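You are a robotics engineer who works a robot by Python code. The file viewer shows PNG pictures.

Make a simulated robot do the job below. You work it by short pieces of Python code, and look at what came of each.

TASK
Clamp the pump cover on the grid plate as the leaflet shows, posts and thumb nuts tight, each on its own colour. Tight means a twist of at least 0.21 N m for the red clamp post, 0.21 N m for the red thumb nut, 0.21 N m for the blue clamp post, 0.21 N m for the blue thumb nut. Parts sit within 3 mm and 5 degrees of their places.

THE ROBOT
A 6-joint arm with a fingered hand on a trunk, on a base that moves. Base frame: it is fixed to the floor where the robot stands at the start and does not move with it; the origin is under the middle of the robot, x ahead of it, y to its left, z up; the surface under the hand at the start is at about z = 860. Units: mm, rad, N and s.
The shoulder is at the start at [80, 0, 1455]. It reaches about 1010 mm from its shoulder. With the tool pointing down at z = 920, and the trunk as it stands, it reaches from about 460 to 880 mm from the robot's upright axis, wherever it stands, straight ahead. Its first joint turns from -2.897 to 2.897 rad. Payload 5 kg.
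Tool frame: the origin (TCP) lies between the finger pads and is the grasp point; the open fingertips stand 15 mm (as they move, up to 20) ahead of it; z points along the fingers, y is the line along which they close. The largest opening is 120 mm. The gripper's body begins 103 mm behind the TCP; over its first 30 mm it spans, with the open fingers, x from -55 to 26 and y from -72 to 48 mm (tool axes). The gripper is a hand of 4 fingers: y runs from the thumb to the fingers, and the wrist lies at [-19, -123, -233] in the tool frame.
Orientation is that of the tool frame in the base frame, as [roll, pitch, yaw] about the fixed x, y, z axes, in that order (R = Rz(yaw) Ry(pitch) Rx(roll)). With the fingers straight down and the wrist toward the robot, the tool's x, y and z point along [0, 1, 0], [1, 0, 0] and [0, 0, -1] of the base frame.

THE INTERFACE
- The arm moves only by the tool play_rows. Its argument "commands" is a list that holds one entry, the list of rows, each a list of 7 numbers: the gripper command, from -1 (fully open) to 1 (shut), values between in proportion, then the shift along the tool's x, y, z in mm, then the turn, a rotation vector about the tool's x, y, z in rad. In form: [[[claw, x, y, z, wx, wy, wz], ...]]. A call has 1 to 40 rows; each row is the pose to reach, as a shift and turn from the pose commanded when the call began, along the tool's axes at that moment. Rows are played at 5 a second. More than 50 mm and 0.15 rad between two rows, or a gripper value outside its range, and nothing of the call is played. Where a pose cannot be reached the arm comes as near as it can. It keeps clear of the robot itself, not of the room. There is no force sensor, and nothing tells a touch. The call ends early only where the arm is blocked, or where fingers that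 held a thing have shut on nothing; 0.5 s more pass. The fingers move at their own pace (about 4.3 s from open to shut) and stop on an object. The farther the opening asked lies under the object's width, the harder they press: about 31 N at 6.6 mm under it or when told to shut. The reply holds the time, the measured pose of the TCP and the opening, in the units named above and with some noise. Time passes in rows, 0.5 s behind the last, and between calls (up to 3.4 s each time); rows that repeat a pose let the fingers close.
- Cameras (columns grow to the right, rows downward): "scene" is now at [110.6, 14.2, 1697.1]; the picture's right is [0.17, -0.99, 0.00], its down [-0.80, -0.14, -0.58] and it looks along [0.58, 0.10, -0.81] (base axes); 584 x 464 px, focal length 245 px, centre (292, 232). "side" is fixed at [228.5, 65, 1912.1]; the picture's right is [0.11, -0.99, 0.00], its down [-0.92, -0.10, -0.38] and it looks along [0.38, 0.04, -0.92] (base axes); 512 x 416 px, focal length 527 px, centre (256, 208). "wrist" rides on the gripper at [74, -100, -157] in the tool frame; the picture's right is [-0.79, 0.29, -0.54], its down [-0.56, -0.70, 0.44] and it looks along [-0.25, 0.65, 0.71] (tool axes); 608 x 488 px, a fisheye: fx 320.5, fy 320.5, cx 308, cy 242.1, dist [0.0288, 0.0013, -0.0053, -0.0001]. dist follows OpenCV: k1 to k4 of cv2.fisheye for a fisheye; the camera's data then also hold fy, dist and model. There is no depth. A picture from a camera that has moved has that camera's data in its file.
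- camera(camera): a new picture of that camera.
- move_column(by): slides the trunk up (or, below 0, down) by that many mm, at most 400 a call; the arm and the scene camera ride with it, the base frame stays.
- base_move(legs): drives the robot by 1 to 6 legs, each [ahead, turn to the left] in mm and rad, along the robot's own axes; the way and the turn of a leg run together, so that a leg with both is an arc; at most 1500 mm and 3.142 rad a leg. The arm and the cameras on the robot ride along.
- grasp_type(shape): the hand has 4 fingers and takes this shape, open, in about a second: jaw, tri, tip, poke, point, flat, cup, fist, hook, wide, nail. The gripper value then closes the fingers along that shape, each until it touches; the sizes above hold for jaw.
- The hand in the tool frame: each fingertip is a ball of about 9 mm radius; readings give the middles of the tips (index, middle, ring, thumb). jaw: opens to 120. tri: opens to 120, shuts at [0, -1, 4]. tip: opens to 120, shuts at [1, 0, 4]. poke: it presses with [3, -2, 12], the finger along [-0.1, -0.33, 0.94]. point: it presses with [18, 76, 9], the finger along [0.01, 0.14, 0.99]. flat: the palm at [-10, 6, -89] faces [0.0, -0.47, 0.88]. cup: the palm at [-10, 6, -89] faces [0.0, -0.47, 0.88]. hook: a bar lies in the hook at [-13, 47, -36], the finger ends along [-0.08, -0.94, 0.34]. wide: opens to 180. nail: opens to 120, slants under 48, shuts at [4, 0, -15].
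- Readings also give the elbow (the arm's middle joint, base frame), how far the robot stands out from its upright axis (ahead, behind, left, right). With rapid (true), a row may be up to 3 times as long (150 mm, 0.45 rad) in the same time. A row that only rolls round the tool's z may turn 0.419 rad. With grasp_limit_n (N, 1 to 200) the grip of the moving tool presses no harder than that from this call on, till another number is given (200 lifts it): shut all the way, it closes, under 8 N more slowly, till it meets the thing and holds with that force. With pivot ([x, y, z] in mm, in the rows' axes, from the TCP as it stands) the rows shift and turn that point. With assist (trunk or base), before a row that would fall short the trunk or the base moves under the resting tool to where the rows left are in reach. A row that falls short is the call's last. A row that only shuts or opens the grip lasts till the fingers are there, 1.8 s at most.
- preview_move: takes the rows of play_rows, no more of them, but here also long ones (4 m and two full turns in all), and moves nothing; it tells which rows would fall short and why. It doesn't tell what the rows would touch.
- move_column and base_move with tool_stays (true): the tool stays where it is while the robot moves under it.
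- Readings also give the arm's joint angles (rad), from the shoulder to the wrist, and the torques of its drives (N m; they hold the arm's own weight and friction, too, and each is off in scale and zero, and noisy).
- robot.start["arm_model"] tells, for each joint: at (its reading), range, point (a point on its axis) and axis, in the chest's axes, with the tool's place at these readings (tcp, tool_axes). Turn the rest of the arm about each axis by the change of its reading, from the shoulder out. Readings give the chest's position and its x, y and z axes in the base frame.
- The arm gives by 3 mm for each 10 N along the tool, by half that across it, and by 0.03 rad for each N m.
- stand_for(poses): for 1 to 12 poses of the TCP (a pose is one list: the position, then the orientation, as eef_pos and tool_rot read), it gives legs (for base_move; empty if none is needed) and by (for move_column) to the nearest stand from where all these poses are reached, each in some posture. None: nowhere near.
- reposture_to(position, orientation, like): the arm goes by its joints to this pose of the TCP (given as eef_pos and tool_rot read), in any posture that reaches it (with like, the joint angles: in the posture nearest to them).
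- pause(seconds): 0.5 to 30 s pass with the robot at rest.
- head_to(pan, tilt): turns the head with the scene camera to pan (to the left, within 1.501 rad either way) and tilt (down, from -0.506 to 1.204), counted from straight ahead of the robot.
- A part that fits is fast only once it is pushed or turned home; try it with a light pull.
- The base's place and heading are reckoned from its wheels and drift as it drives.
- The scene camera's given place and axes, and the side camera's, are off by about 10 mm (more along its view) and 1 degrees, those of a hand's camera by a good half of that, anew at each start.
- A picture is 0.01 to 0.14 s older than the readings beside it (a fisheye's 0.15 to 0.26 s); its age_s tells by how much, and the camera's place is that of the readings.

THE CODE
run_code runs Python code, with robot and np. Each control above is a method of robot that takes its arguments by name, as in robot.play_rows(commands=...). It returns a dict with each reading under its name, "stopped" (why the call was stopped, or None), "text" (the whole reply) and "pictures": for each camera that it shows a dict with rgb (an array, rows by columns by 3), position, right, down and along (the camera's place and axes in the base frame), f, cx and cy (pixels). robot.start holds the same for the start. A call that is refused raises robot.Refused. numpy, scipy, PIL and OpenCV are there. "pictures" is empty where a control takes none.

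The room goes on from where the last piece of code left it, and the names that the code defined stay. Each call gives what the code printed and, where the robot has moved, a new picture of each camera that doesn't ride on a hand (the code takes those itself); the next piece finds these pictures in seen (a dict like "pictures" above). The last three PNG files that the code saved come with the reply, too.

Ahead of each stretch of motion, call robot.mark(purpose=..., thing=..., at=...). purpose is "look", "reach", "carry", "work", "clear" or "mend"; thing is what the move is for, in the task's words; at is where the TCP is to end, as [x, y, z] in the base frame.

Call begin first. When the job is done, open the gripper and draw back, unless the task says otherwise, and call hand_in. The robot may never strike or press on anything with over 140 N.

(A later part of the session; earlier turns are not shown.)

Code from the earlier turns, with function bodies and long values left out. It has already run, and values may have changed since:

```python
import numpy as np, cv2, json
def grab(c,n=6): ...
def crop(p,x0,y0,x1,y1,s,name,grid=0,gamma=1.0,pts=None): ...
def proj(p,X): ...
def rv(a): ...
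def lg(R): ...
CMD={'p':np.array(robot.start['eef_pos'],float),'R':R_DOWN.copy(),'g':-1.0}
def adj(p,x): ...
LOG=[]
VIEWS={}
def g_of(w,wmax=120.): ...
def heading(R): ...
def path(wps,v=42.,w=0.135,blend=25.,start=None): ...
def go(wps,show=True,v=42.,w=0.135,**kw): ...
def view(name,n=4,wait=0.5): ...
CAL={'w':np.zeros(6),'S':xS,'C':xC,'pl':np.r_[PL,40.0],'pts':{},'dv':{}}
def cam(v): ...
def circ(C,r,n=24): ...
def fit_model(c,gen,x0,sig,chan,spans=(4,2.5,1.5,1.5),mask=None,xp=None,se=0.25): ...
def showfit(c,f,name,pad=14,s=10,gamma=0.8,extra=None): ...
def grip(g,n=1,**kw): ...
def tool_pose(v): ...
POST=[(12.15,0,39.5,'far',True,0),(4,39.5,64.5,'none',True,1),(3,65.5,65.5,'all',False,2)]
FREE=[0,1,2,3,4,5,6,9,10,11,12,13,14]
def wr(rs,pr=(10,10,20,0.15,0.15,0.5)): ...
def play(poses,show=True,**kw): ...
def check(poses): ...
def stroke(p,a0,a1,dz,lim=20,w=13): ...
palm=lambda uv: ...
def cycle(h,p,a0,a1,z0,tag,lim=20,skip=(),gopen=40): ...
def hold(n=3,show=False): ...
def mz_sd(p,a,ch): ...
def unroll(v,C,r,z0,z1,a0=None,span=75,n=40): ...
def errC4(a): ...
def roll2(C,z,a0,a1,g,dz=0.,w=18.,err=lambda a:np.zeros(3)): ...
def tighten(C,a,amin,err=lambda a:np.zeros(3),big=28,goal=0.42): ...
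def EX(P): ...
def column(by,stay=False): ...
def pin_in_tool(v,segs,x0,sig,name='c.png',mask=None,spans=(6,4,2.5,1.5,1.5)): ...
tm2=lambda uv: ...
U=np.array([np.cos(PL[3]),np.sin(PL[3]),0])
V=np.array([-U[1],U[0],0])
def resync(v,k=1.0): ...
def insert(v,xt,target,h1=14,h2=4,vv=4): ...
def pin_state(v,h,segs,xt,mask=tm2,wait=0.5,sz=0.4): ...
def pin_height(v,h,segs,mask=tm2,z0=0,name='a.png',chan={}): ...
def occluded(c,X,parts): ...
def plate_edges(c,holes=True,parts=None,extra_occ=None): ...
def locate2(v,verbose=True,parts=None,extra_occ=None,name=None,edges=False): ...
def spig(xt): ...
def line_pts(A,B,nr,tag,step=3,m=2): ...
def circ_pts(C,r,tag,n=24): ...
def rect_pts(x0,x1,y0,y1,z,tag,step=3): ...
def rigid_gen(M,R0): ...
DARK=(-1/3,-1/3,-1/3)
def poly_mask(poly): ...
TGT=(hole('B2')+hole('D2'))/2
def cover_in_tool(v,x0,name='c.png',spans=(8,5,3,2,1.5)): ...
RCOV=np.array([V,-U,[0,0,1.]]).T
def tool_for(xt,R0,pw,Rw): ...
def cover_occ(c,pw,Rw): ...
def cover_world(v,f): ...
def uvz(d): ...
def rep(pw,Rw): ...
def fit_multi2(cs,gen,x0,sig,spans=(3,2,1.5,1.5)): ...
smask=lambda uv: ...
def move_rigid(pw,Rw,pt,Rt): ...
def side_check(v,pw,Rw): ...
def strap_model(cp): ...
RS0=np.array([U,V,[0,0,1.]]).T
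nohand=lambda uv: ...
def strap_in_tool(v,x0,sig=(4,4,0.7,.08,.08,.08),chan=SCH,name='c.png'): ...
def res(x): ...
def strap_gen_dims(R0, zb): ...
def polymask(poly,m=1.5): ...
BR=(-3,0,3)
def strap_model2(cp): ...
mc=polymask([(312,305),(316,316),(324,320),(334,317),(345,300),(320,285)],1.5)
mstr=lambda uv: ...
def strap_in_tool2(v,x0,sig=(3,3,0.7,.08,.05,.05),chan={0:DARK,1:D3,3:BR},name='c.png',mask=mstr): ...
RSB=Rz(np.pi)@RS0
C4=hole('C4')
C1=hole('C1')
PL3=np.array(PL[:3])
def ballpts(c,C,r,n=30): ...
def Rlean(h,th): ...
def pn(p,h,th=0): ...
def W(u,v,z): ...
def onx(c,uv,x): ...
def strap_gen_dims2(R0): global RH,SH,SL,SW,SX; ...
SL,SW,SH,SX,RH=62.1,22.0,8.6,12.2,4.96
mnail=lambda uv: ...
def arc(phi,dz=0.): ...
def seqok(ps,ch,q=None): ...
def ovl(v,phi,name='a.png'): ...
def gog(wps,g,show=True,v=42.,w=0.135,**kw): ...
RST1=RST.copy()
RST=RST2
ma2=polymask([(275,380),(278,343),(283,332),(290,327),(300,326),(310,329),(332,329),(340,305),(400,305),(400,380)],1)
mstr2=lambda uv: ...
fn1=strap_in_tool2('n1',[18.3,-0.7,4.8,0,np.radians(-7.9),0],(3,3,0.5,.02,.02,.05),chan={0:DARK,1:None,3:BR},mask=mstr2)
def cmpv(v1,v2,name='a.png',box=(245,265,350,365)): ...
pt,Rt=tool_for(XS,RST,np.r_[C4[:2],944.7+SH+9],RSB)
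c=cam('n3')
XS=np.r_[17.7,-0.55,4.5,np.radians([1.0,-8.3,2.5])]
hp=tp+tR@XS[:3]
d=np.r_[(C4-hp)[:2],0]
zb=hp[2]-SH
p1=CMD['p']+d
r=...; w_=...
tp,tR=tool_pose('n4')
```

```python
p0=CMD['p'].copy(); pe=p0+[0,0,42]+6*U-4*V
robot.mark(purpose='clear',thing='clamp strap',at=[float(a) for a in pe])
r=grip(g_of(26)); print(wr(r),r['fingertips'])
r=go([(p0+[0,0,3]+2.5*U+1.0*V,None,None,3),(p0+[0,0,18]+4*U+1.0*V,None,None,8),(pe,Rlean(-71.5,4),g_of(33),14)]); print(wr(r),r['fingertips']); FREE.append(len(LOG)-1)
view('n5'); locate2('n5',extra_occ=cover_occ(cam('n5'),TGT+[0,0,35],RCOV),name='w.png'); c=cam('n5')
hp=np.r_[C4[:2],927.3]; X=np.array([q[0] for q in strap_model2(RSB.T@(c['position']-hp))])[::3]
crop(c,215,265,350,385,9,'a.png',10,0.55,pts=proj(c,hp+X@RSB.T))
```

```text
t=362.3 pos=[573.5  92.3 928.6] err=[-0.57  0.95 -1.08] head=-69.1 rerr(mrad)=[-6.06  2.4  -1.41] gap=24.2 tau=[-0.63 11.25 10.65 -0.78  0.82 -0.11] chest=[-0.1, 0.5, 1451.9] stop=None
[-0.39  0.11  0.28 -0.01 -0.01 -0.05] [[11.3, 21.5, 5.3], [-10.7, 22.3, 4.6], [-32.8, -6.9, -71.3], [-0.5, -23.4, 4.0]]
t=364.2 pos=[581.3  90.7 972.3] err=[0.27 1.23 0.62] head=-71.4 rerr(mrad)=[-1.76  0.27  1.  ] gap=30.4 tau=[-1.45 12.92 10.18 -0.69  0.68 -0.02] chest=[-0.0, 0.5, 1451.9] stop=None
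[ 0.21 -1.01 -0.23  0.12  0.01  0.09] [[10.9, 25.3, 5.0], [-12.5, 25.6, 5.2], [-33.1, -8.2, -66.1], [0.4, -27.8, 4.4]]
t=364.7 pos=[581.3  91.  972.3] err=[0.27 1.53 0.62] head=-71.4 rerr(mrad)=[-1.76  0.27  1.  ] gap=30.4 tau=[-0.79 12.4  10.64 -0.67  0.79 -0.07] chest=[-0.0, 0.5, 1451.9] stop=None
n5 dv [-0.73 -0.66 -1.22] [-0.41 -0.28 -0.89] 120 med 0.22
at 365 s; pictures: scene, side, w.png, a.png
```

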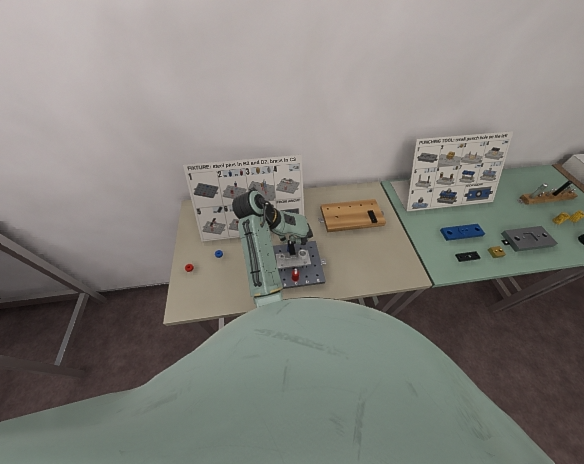

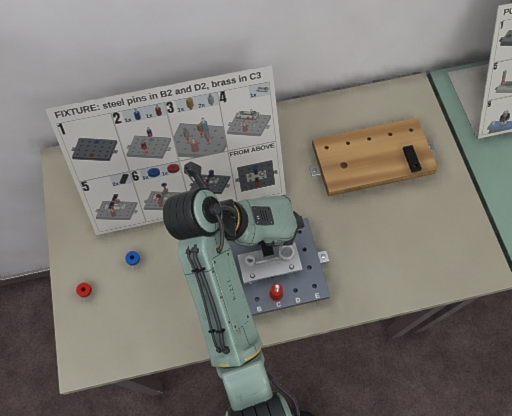

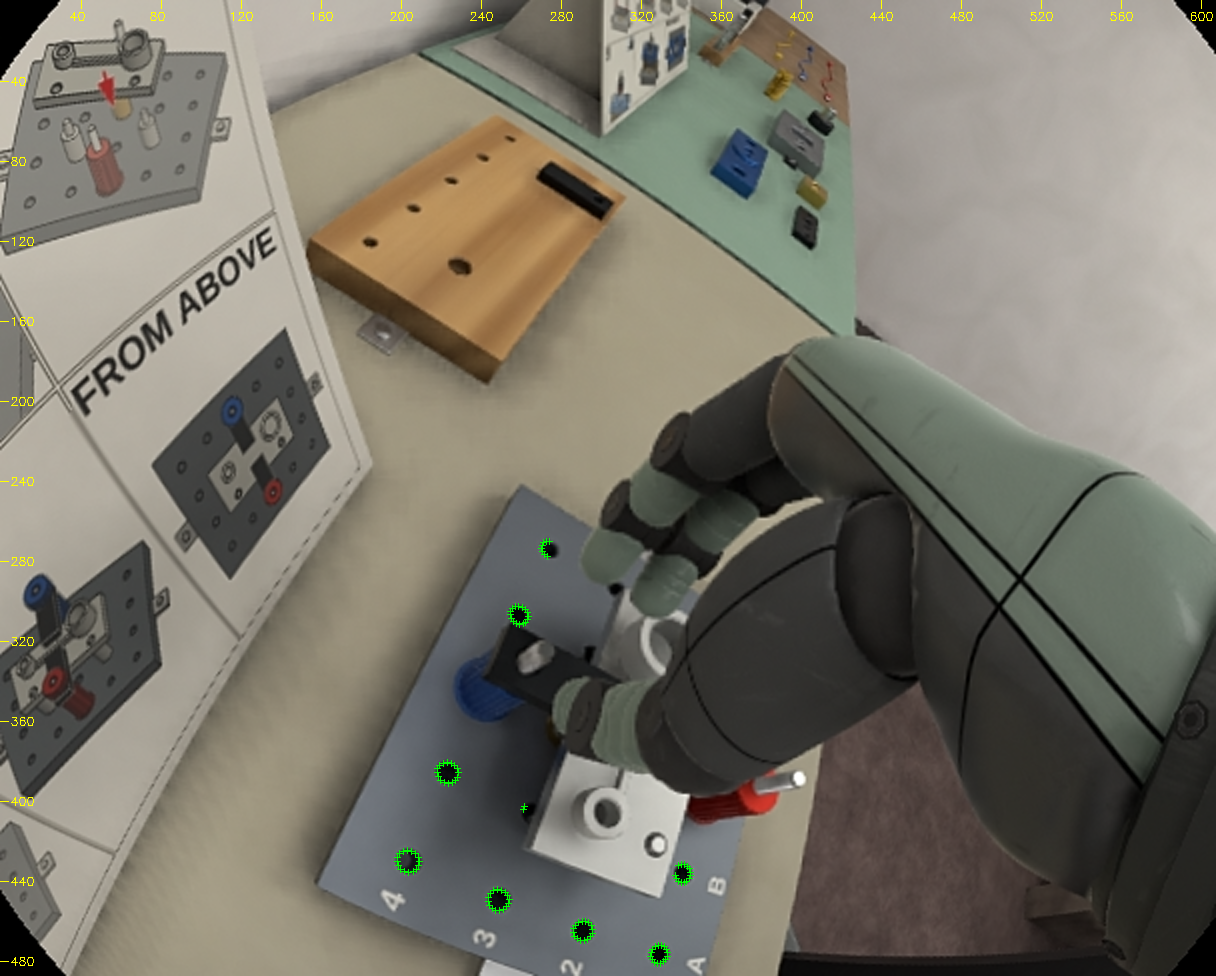

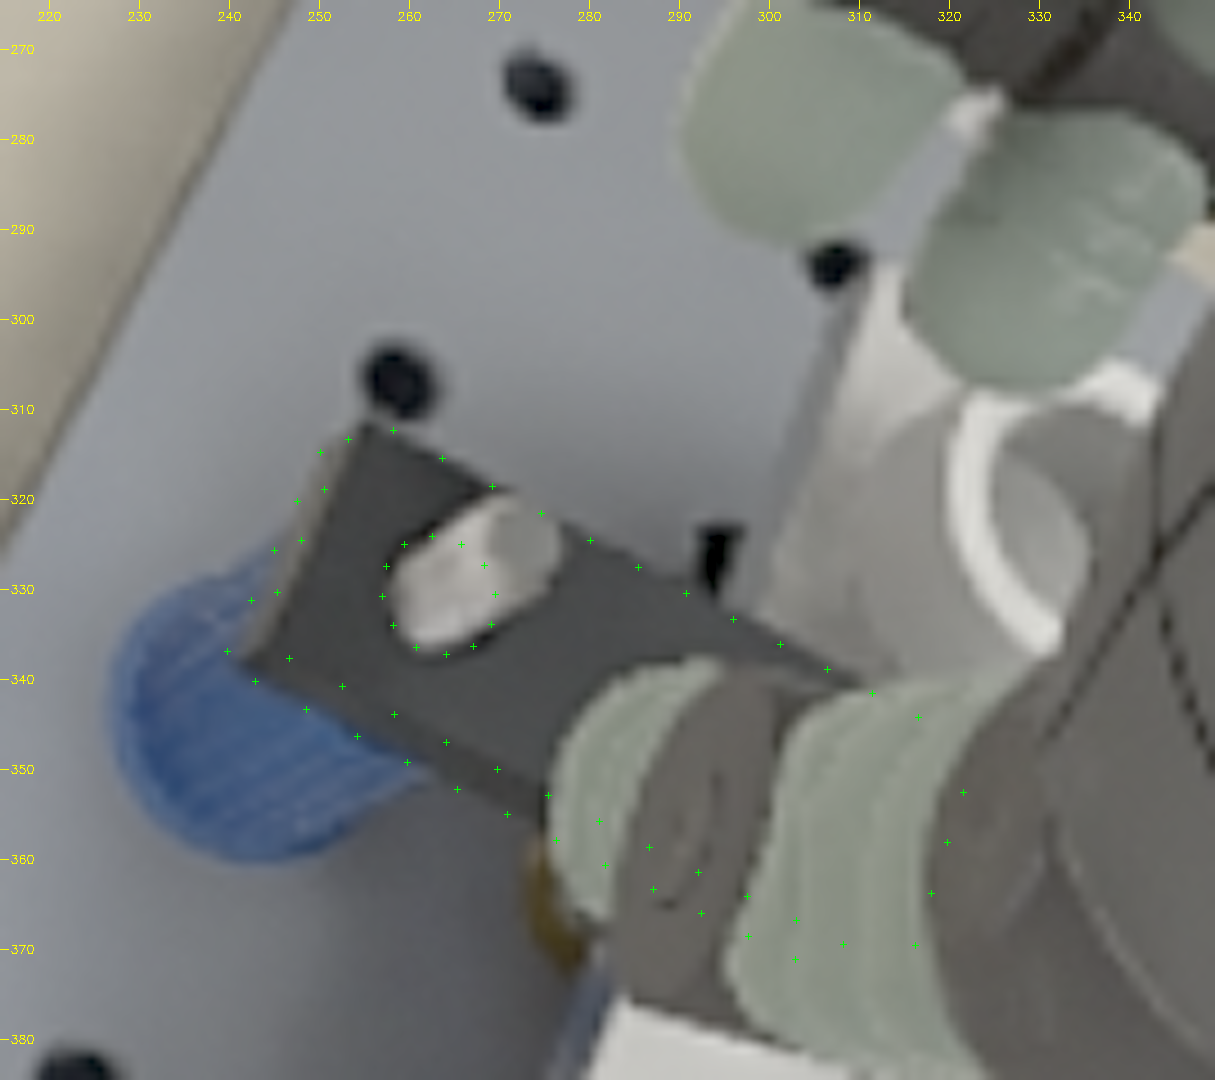

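```python
c=cam('n5'); mk=polymask([(272,380),(274,348),(282,339),(292,336),(305,339),(330,335),(330,380)],1.5); mk2=polymask([(256,330),(268,317),(279,320),(278,332),(265,339)],1.5)
F=fit_model(c,rigid_gen(strap_model2,RSB),np.r_[C4[:2],927.5,0,0,0],[.4,.4,1,.02,.02,.1],{0:DARK,1:None,3:None},mask=lambda uv:mk(uv)&mk2(uv)); print('blue strap',uvz(F['x'][:3]-C4),np.degrees(F['x'][3:]),F['med'],F['n'])
S=adj(grab('side',6),CAL['S'])
locate2('m8',extra_occ=cover_occ(cam('m8'),TGT+[0,0,35],RCOV))
Fs=fit_multi2([(cam('m8'),None,0.4,{0:DARK,1:None,3:None}),(cam('n4'),None,0.4,{0:DARK,1:None,3:None}),(S,None,0.3,{0:DARK,1:None,3:None})],rigid_gen(strap_model2,RS0),[791.5,-219.2,891.9,0,0,0],[3,3,.5,.005,.005,.05]); print(Fs[0]['x'],[(a['med'].round(2),a['n']) for a in Fs],uvz(Fs[0]['x'][:3]-PL3))
H2=Fs[0]['x'][:3]; G2=H2+22*U
q0=np.array(LOG[-1]['joint angles'])
for ch in (1452,1430,1415,1400):
    print(ch,seqok(path([(np.r_[G2[:2],912],-71.46,None),(np.r_[G2[:2],897],-71.46,None),(np.r_[(G2+25*V)[:2],903],Rlean(-71.46,8),None)]),ch))
for ch in (1500,1520,1540,1558):
    print(ch,[seqok([(W(-38,0,964),Rlean(-69,l))],ch)[:2] for l in (0,-4,-8)])
```

```text
blue strap [-1.59  0.45 50.99] [-0.35  1.76  0.37] 0.17009234363478432 43
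m8 dv [-1.07  1.98  2.01] [0.44 0.84 0.51] 121 med 0.41
[ 791.57 -220.34  891.97   -0.01    0.01   -0.01] [(np.float64(0.51), 75), (np.float64(0.2), 98), (np.float64(0.3), 98)] [ 149.24 -366.15   13.9 ]
1452 (False, array([-0.4 ,  0.3 ,  0.22, -0.71, -1.95,  1.19]), array([ 0.15,  1.03,  1.77, -0.56, -1.04,  1.38]))
1430 (True, array([-0.4 ,  0.32,  0.47, -0.73, -2.  ,  1.16]), array([ 0.15,  0.95,  1.8 , -0.54, -1.17,  1.32]))
1415 (False, array([-0.4 ,  0.33,  0.57, -0.74, -2.01,  1.14]), array([ 0.15,  0.92,  1.83, -0.54, -1.23,  1.29]))
1400 (False, array([-0.4 ,  0.35,  0.65, -0.75, -2.01,  1.12]), array([ 0.15,  0.9 ,  1.85, -0.53, -1.28,  1.26]))
1500 [(True, array([-0.46,  0.08,  1.91, -0.7 , -1.95,  1.38])), (True, array([-0.45,  0.11,  1.86, -0.71, -2.  ,  1.34])), (False, array([-0.45,  0.15,  1.81, -0.72, -2.01,  1.3 ]))]
1520 [(True, array([-0.46,  0.06,  1.86, -0.69, -1.9 ,  1.42])), (True, array([-0.45,  0.1 ,  1.81, -0.7 , -1.95,  1.38])), (True, array([-0.45,  0.14,  1.77, -0.7 , -2.  ,  1.34]))]
1540 [(True, array([-0.46,  0.05,  1.81, -0.68, -1.86,  1.46])), (True, array([-0.45,  0.09,  1.77, -0.68, -1.91,  1.42])), (True, array([-0.45,  0.13,  1.72, -0.69, -1.95,  1.38]))]
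1558 [(True, array([-0.46,  0.05,  1.77, -0.67, -1.82,  1.49])), (True, array([-0.45,  0.09,  1.72, -0.67, -1.87,  1.45])), (True, array([-0.45,  0.12,  1.67, -0.68, -1.91,  1.41]))]
at 365 s; pictures: none, as the robot has not moved
```

```python
robot.mark(purpose='reach',thing='clamp strap',at=[float(G2[0]),float(G2[1]),898.5])
r=go([(np.r_[G2[:2],956],-71.46,g_of(33))])
r=column(-42)
view('o1'); c=cam('o1'); RST=RST1
m_o=polymask([(272,400),(274,350),(282,340),(292,337),(305,341),(328,338),(340,305),(400,305),(400,400)],1.5)
mb3=polymask([(288,275),(292,289),(303,293),(315,298),(322,309),(335,308),(350,290),(320,260),(290,260)],1.5)
F=fit_model(c,rigid_gen(strap_model2,RS0),np.r_[H2,0,0,0],[3,3,.3,.005,.005,.05],{0:DARK,1:None,3:BR},mask=lambda uv:m_o(uv)&mb3(uv)); print(F['x'],F['med'],F['n'])
showfit(c,F,'a.png',gamma=0.5,pad=25,extra=proj(c,circ(F['x'][:3],RH,16))); tp,tR=tool_pose('o1'); print('hole in tool',tR.T@(F['x'][:3]-tp),tp-CMD['p'])
S=adj(grab('side',8),CAL['S']); X=np.array([q[0] for q in strap_model2(RSB.T@(S['position']-C4))])[::6]
crop(S,235,215,305,305,12,'s.png',10,0.8,pts=proj(S,np.r_[C4[:2],927.5]+X@RSB.T))
```

```text
t=367.4 pos=[ 813.3 -212.2  957.2] err=[0.87 1.15 1.2 ] head=-71.4 rerr(mrad)=[-2.78  0.12  0.42] gap=30.2 tau=[-1.24 22.72 11.56 -0.74  0.79  0.  ] chest=[-0.1, 0.4, 1451.9] stop=None
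t=368.5 pos=[ 812.5 -211.1  915. ] err=[0.07 2.25 1.  ] head=-71.4 rerr(mrad)=[-3.09 -2.09  0.41] gap=30.2 tau=[-0.45 23.35 11.22 -0.73  0.95  0.  ] chest=[-1.2, -0.7, 1412.3] stop=None
t=369.0 pos=[ 812.7 -211.2  914.8] err=[0.27 2.15 0.8 ] head=-71.4 rerr(mrad)=[-3.09 -2.09  0.41] gap=30.2 tau=[-0.69 22.83 11.4  -0.67  0.81 -0.05] chest=[-1.1, -0.7, 1412.4] stop=None
[ 790.11 -219.98  892.11    0.      0.      0.  ] 0.10278241494431689 89
hole in tool [-23.98  -0.16  22.63] [0.43 0.89 0.75]
at 369 s; pictures: scene, side, a.png, s.png
```

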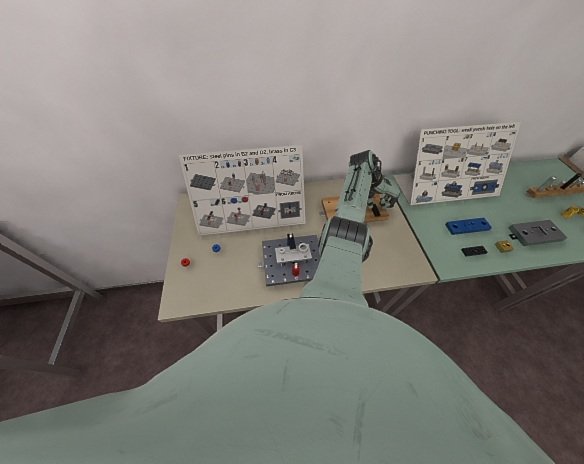

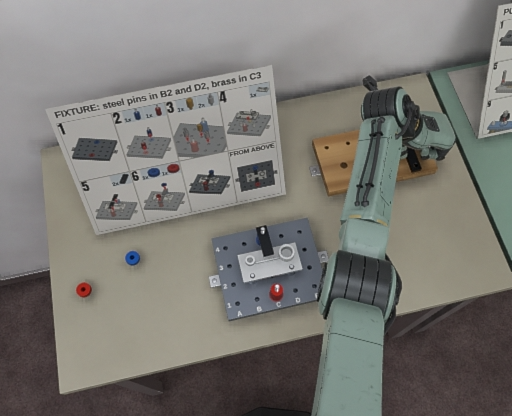

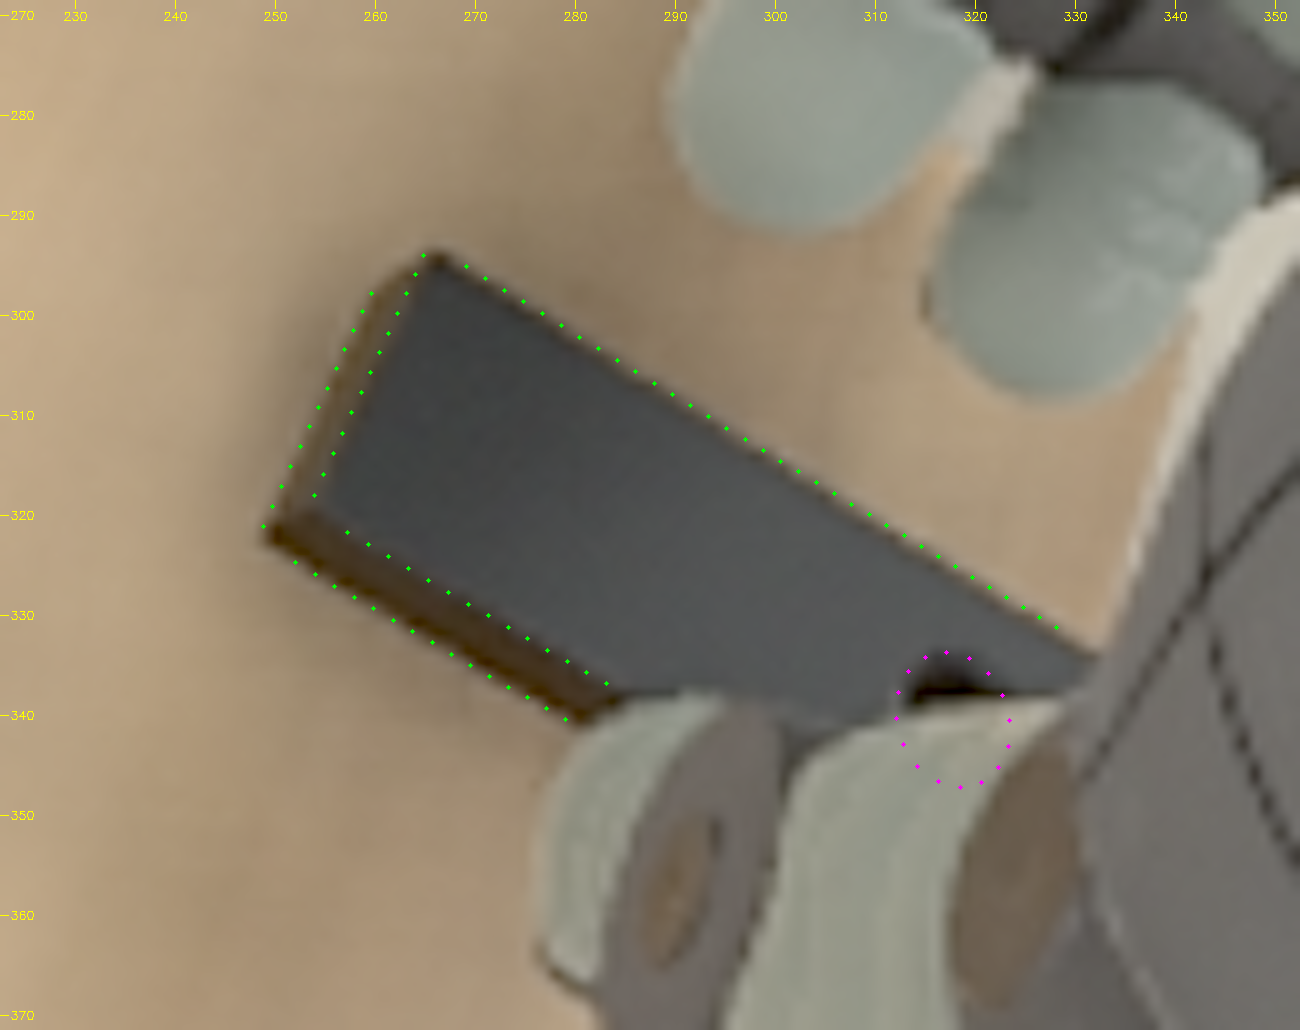

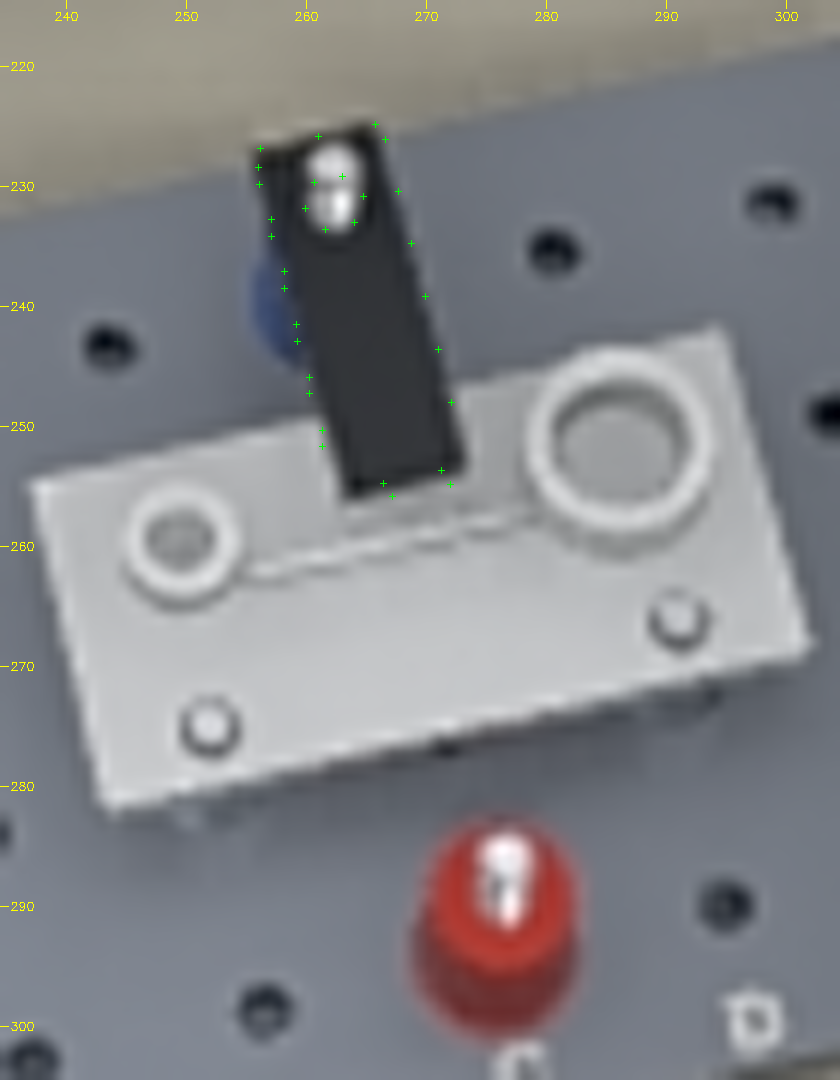

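```python
pa=CMD['p']+CMD['R']@np.array([-2.5,1.1,0]); pa[2]=896.9; Ra=CMD['R'].copy()
piv=pa-33.7*U; piv[2]=882.6
def tilt8(dz,dv,deg=8):
    Rn=Rlean(-71.46,deg); D=Rn@Ra.T; return piv+D@(np.r_[pa[:2],898]-piv)+[0,0,dz]+dv*V,Rn
print(check(path([(pa,None,None),(*tilt8(3,0),None),(*tilt8(3,24),None),(*tilt8(0,24),None),(pa+24*V,Ra,None)])))
r=go([(pa+[0,0,6],None,None,8),(pa,None,None,3)]); w_=wr(r); print(w_,r['fingertips'])
assert 1.5<w_[2]<12
r=grip(1.0,grasp_limit_n=6); print(wr(r),r['fingertips'])
robot.mark(purpose='carry',thing='clamp strap',at=[float(a) for a in tilt8(0,24)[0]])
r=go([(*tilt8(3,0),None),(*tilt8(3,19),None,10),(*tilt8(0.2,24),None,4)],w=0.07); print(wr(r),r['fingertips'])
view('o2',wait=0); crop(cam('o2'),230,250,370,380,8,'a.png',10,0.55)
```

```text
True
t=370.5 pos=[ 812.5 -213.   898.4] err=[2.09 2.18 1.5 ] head=-71.4 rerr(mrad)=[-2.14 -1.77  0.41] gap=33.8 tau=[-0.68 22.06 11.15 -0.67  0.92 -0.01] chest=[-1.2, -0.7, 1412.4] stop=None
[-0.78  0.47  1.45  0.09  0.01  0.03] [[10.9, 25.3, 5.0], [-12.5, 25.6, 5.2], [-33.1, -8.2, -66.1], [-0.2, -26.5, 3.2]]
Traceback (most recent call last):
  File "code121", line 8, in <module>
    assert 1.5<w_[2]<12
           ^^^^^^^^^^^^
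AssertionError
at 370 s; pictures: scene, side
```

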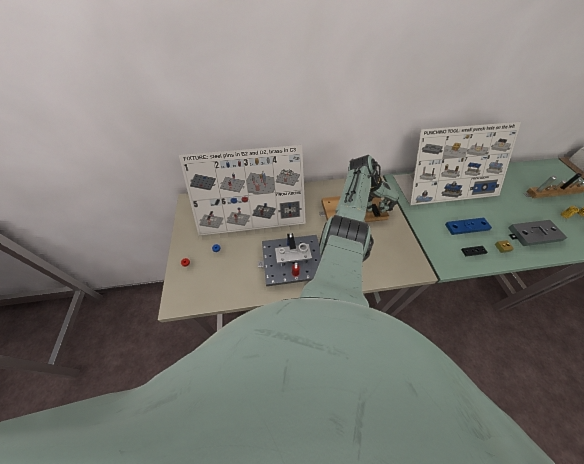

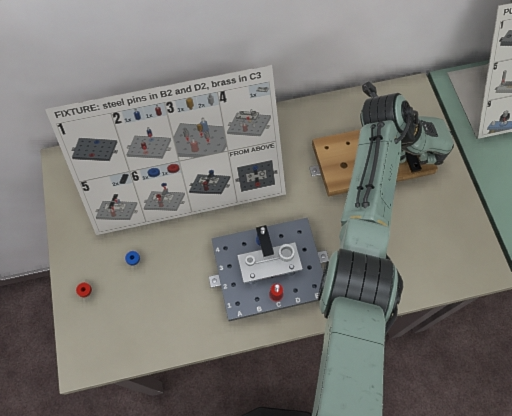

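```python
pa[2]=896.1
r=play([(pa,Ra,CMD['g']),(pa,Ra,1.0)],grasp_limit_n=6); print(wr(r),r['fingertips'])
assert 12<r['finger_gap']<20
piv[2]=882.0
def tilt8(dz,dv,deg=8):
    Rn=Rlean(-71.46,deg); D=Rn@Ra.T; return piv+D@(np.r_[pa[:2],897.4]-piv)+[0,0,dz]+dv*V,Rn
robot.mark(purpose='carry',thing='clamp strap',at=[float(a) for a in tilt8(0,24)[0]])
r=go([(*tilt8(3.5,0),None),(*tilt8(3.5,19),None,10),(*tilt8(0.4,24),None,4)],w=0.07); print(wr(r),r['fingertips'])
view('o2',wait=0); crop(cam('o2'),230,250,370,380,8,'a.png',10,0.55)
```

```text
t=372.1 pos=[ 810.2 -212.7  899.5] err=[-0.21  2.48  3.4 ] head=-71.4 rerr(mrad)=[ 1.52 -2.66  0.42] gap=16.4 tau=[ 0.13 20.74  9.98 -0.53  0.58 -0.11] chest=[-1.5, -0.6, 1412.4] stop=None
[ 0.11  1.1   3.2  -0.02 -0.02 -0.02] [[11.7, 15.6, 4.9], [-11.3, 15.3, 5.7], [-33.0, -7.8, -70.2], [-0.3, -21.7, 3.5]]
t=373.9 pos=[ 800.3 -192.1  904.7] err=[-0.14  1.12  2.36] head=-71.6 rerr(mrad)=[ 0.37 -2.38 -1.64] gap=14.7 tau=[-0.01 21.44 11.43 -0.55  1.23 -0.04] chest=[-0.9, -0.6, 1412.4] stop=None
[-1.25  1.04  0.86 -0.11 -0.06  0.01] [[12.2, 15.2, 4.5], [-11.4, 15.8, 4.8], [-32.7, -6.0, -78.8], [-0.3, -21.7, 3.5]]
at 374 s; pictures: scene, side, a.png
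```

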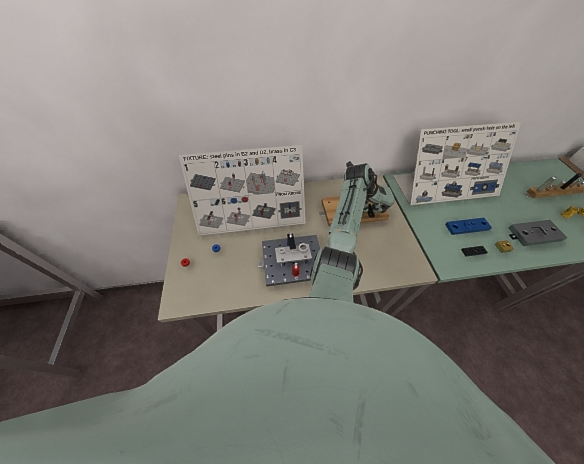

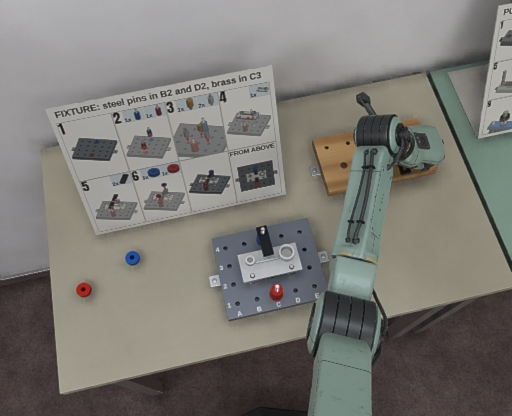

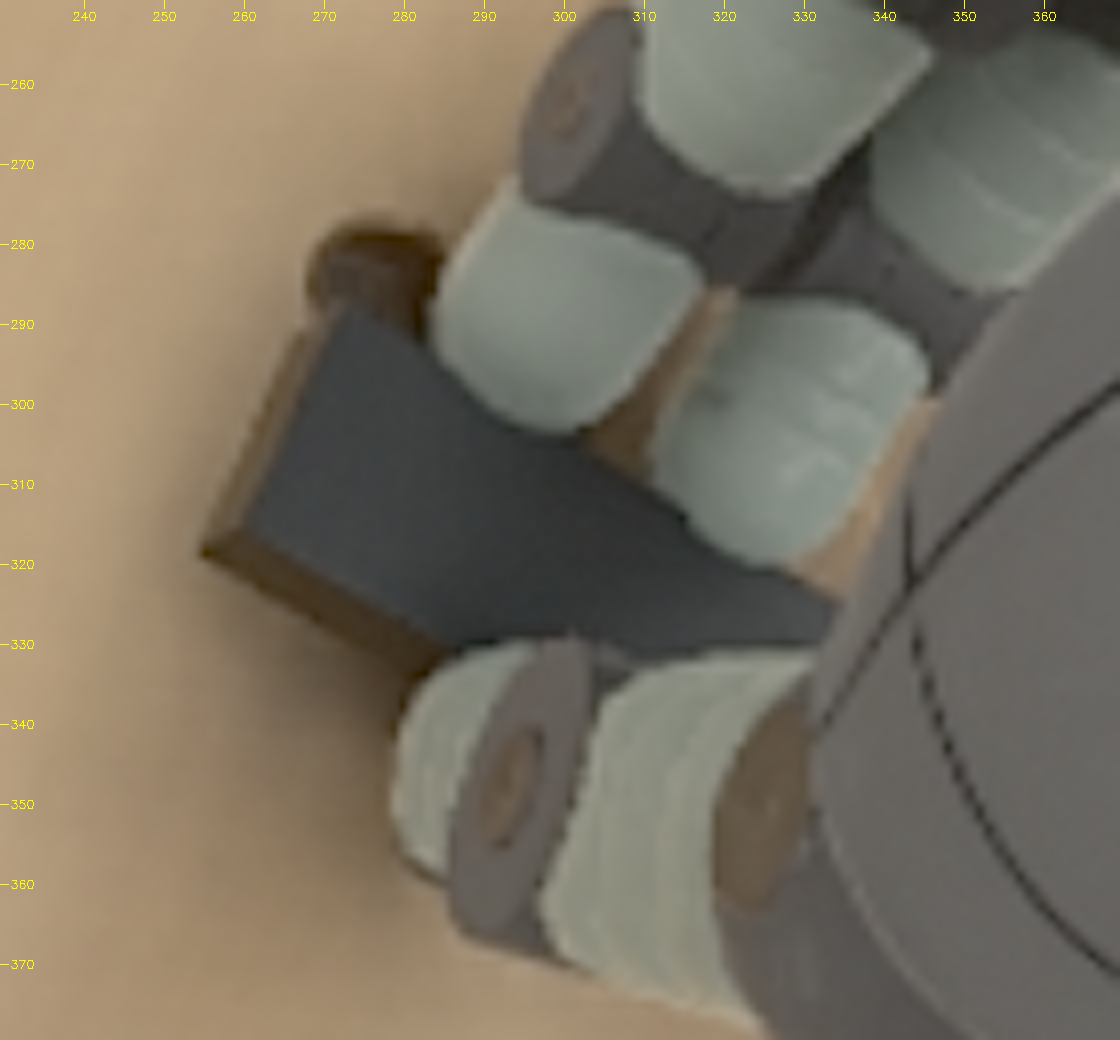

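```python
pb=pa+24*V+0.8*V
robot.mark(purpose='reach',thing='clamp strap',at=[float(pb[0]),float(pb[1]),898.5])
r=grip(g_of(31)); print(r['fingertips'])
r=go([(pb+[0,0,3.5],Ra,None,3),(pb,Ra,None,3)]); w_=wr(r); print(w_,r['fingertips'])
view('o3',wait=0); c=cam('o3')
f3=strap_in_tool2('o3',[-22.5,-1.3,5.3,0,np.radians(7.9),0],(3,3,0.5,.02,.02,.05),chan={0:DARK,1:None,3:BR},mask=lambda uv:m_o(uv)&mb3(uv),name='b.png')
assert w_[2]<12
r=grip(1.0,grasp_limit_n=8); print(wr(r),r['fingertips'])
view('o4',wait=0)
f4=strap_in_tool2('o4',f3['x'],(2,2,0.4,.02,.02,.05),chan={0:DARK,1:None,3:BR},mask=lambda uv:ma2(uv)&mc(uv))
```

```text
t=375.6 pos=[ 800.3 -192.5  904.9] err=[-0.14  0.72  2.56] head=-71.6 rerr(mrad)=[ 0.37 -2.38 -1.64] gap=28.4 tau=[-0.44 20.76 11.85 -0.54  1.17  0.01] chest=[-1.0, -0.7, 1412.4] stop=None
[[11.4, 23.7, 5.1], [-10.9, 24.4, 4.7], [-33.0, -8.8, -66.3], [-0.1, -26.3, 4.0]]
t=376.9 pos=[ 803.8 -191.   899. ] err=[1.27 0.67 2.9 ] head=-71.5 rerr(mrad)=[ 4.04 -0.76 -0.58] gap=30.9 tau=[-1.28 20.26 10.45 -0.4   0.88 -0.04] chest=[-1.2, -0.5, 1412.4] stop=None
[-0.88 -0.25  3.12  0.13  0.01  0.02] [[11.4, 23.7, 5.1], [-10.9, 24.4, 4.7], [-33.0, -9.4, -64.8], [0.3, -25.8, 3.0]]
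o3 strap in tool [-23.51  -1.11   5.29] [-0.17  8.41 -1.38] sd [0.18 0.29 0.45] [0.34 0.37 0.21] 0.11 65 [(0, np.int64(33)), (1, np.int64(0)), (3, np.int64(32))]
t=378.4 pos=[ 802.1 -189.7  900.1] err=[-0.43  1.97  4.  ] head=-71.4 rerr(mrad)=[6.89 0.2  0.42] gap=20.6 tau=[-0.49 21.15 10.47 -0.53  0.79 -0.08] chest=[-1.5, -0.6, 1412.4] stop=None
[-0.49  0.5   2.3   0.01 -0.03 -0.01] [[11.1, 16.6, 4.7], [-11.9, 17.3, 3.5], [-32.0, -8.2, -72.4], [-0.1, -20.2, 2.9]]
o4 strap in tool [-23.86  -1.71   5.16] [-0.83  8.7   1.53] sd [0.15 0.32 0.38] [0.38 0.35 0.28] 0.11 51 [(0, np.int64(29)), (1, np.int64(0)), (3, np.int64(22))]
at 378 s; pictures: scene, side, b.png, c.png
```

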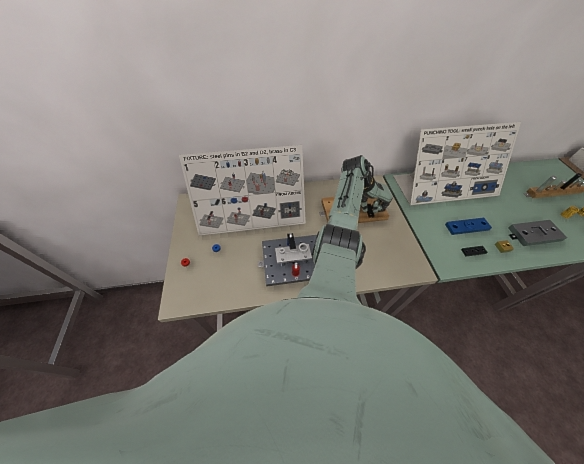

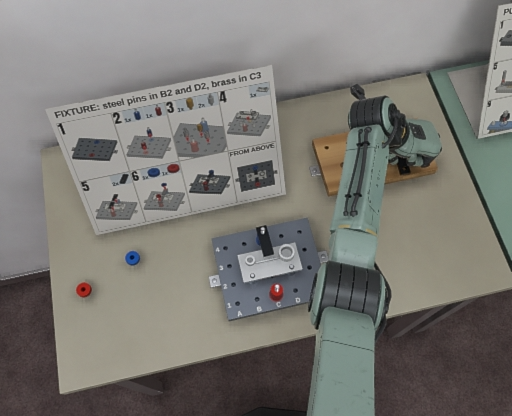

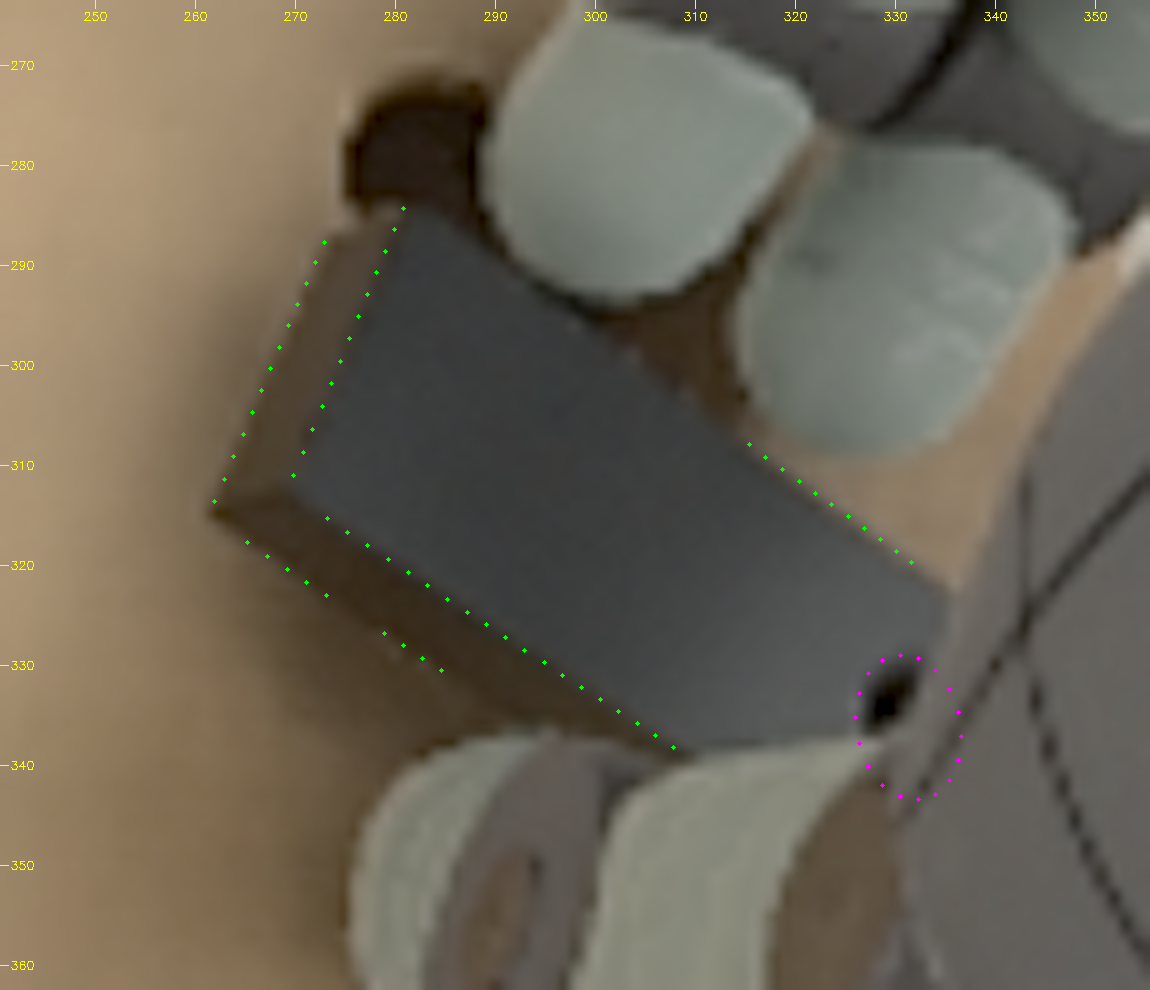

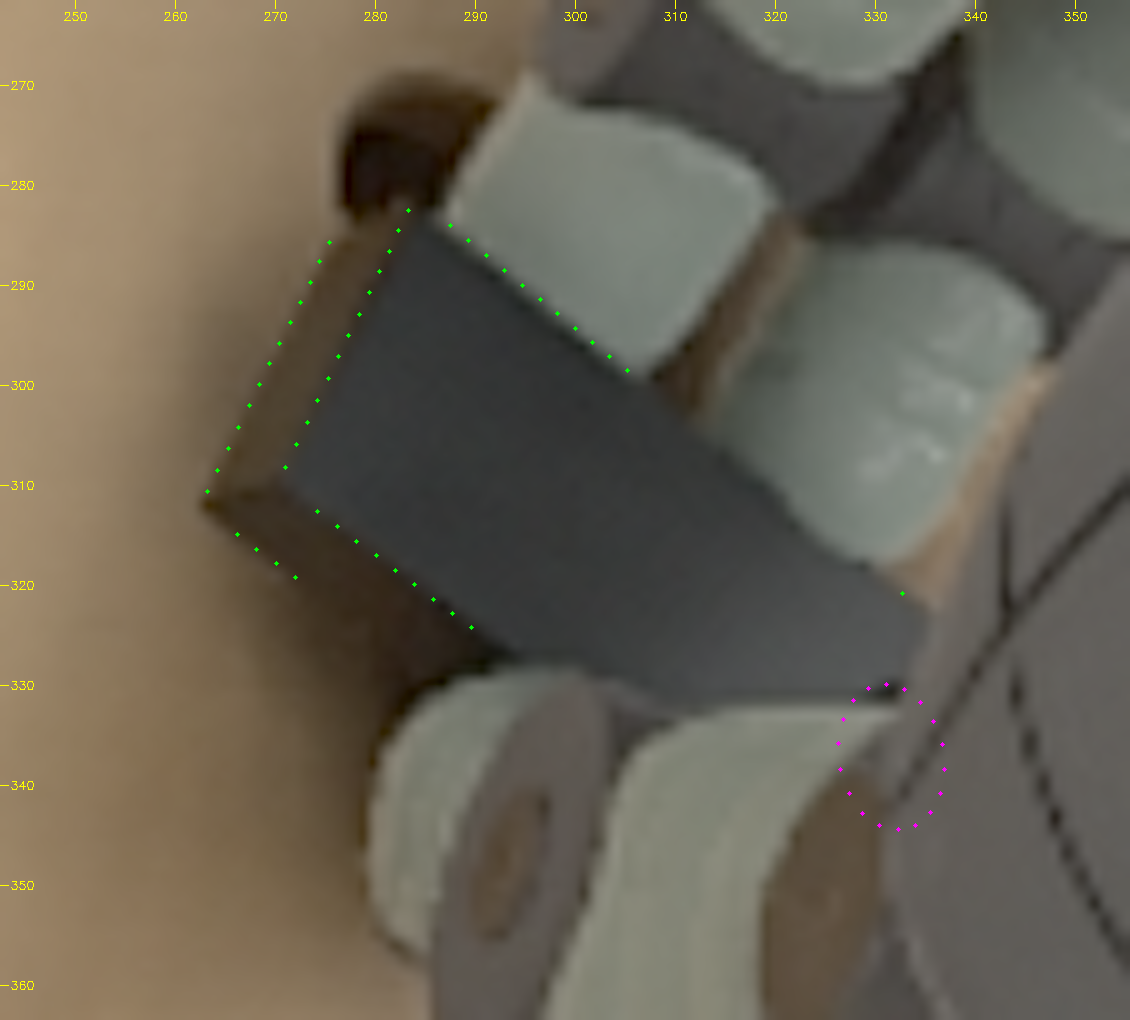

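```python
XS=np.r_[-23.8,-1.5,5.2,np.radians([-0.3,8.4,1.3])]
pt,Rt=tool_for(XS,RST,np.r_[C1[:2],944.7+SH+9],RS0); print(pt,heading(Rt),uvz(pt-PL3))
robot.mark(purpose='carry',thing='clamp strap',at=[float(pt[0]),float(pt[1]),930.0])
r=column(138); print(wr(r),r['fingertips'])
view('o5',wait=0); cmpv('o4','o5','b.png')
assert r['finger_gap']>15.5
r=go([(pt+[0,0,6]-25*V+8*U,Rt,None),(pt,Rt,None,14)]); print(wr(r),r['fingertips']); FREE.append(len(LOG)-1)
view('o6'); locate2('o6',extra_occ=cover_occ(cam('o6'),TGT+[0,0,35],RCOV),name='w.png')
f6=strap_in_tool2('o6',XS,(2,2,0.4,.02,.02,.03),chan={0:DARK,1:None,3:'any'},mask=lambda uv:ma2(uv)&mc(uv))
tp,tR=tool_pose('o6'); print(tp-CMD['p'],'hole-C1',uvz(tp+tR@XS[:3]-C1),uvz(tp+tR@f6['x'][:3]-C1),np.degrees(lg(tR@rv(f6['x'][3:])@RST@RS0.T)))
```

```text
[500.17  67.12 963.96] -70.19064959314868 [-35.67  -0.97  85.89]
t=380.6 pos=[ 804.1 -189.6 1035.3] err=[1.57 2.07 1.2 ] head=-71.5 rerr(mrad)=[-1.83  0.44 -0.58] gap=19.6 tau=[-0.61 22.28 11.65 -0.68  0.73 -0.07] chest=[1.6, -1.0, 1550.4] stop=None
[ 0.53 -0.03 -0.52 -0.03  0.01 -0.03] [[10.8, 17.3, 4.6], [-11.9, 17.3, 3.5], [-32.9, -5.1, -78.7], [-0.1, -20.2, 2.9]]
t=383.4 pos=[501.   69.5 966. ] err=[0.83 2.38 2.04] head=-70.0 rerr(mrad)=[-4.46 -3.25  3.02] gap=19.5 tau=[ 0.24 10.78 10.74 -0.71  0.16 -0.07] chest=[-0.4, -0.2, 1550.0] stop=None
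[-0.19  0.47 -0.69 -0.2  -0.16  0.01] [[10.8, 17.3, 4.6], [-11.9, 17.3, 3.5], [-32.9, -5.1, -78.7], [-0.1, -20.2, 2.9]]
t=383.9 pos=[501.4  69.2 965.9] err=[1.23 2.08 1.94] head=-70.1 rerr(mrad)=[ 0.19 -1.56  2.3 ] gap=19.5 tau=[-0.71 10.51 10.74 -0.73  0.33  0.05] chest=[-0.3, -0.3, 1550.0] stop=None
o6 dv [ 0.37 -0.48 -0.36] [-1.07 -0.28 -0.16] 118 med 0.59
o6 strap in tool [-24.18  -1.18   4.75] [-0.32  7.92  0.9 ] sd [0.13 0.26 0.35] [0.39 0.36 0.26] 0.13 57 [(0, np.int64(38)), (1, np.int64(0)), (3, np.int64(19))]
[0.97 0.4  0.42] hole-C1 [ 1.04  0.03 84.64] [ 0.74 -0.3  85.14] [-0.27  0.39  0.49]
at 384 s; pictures: scene, side, b.png, w.png, c.png
```

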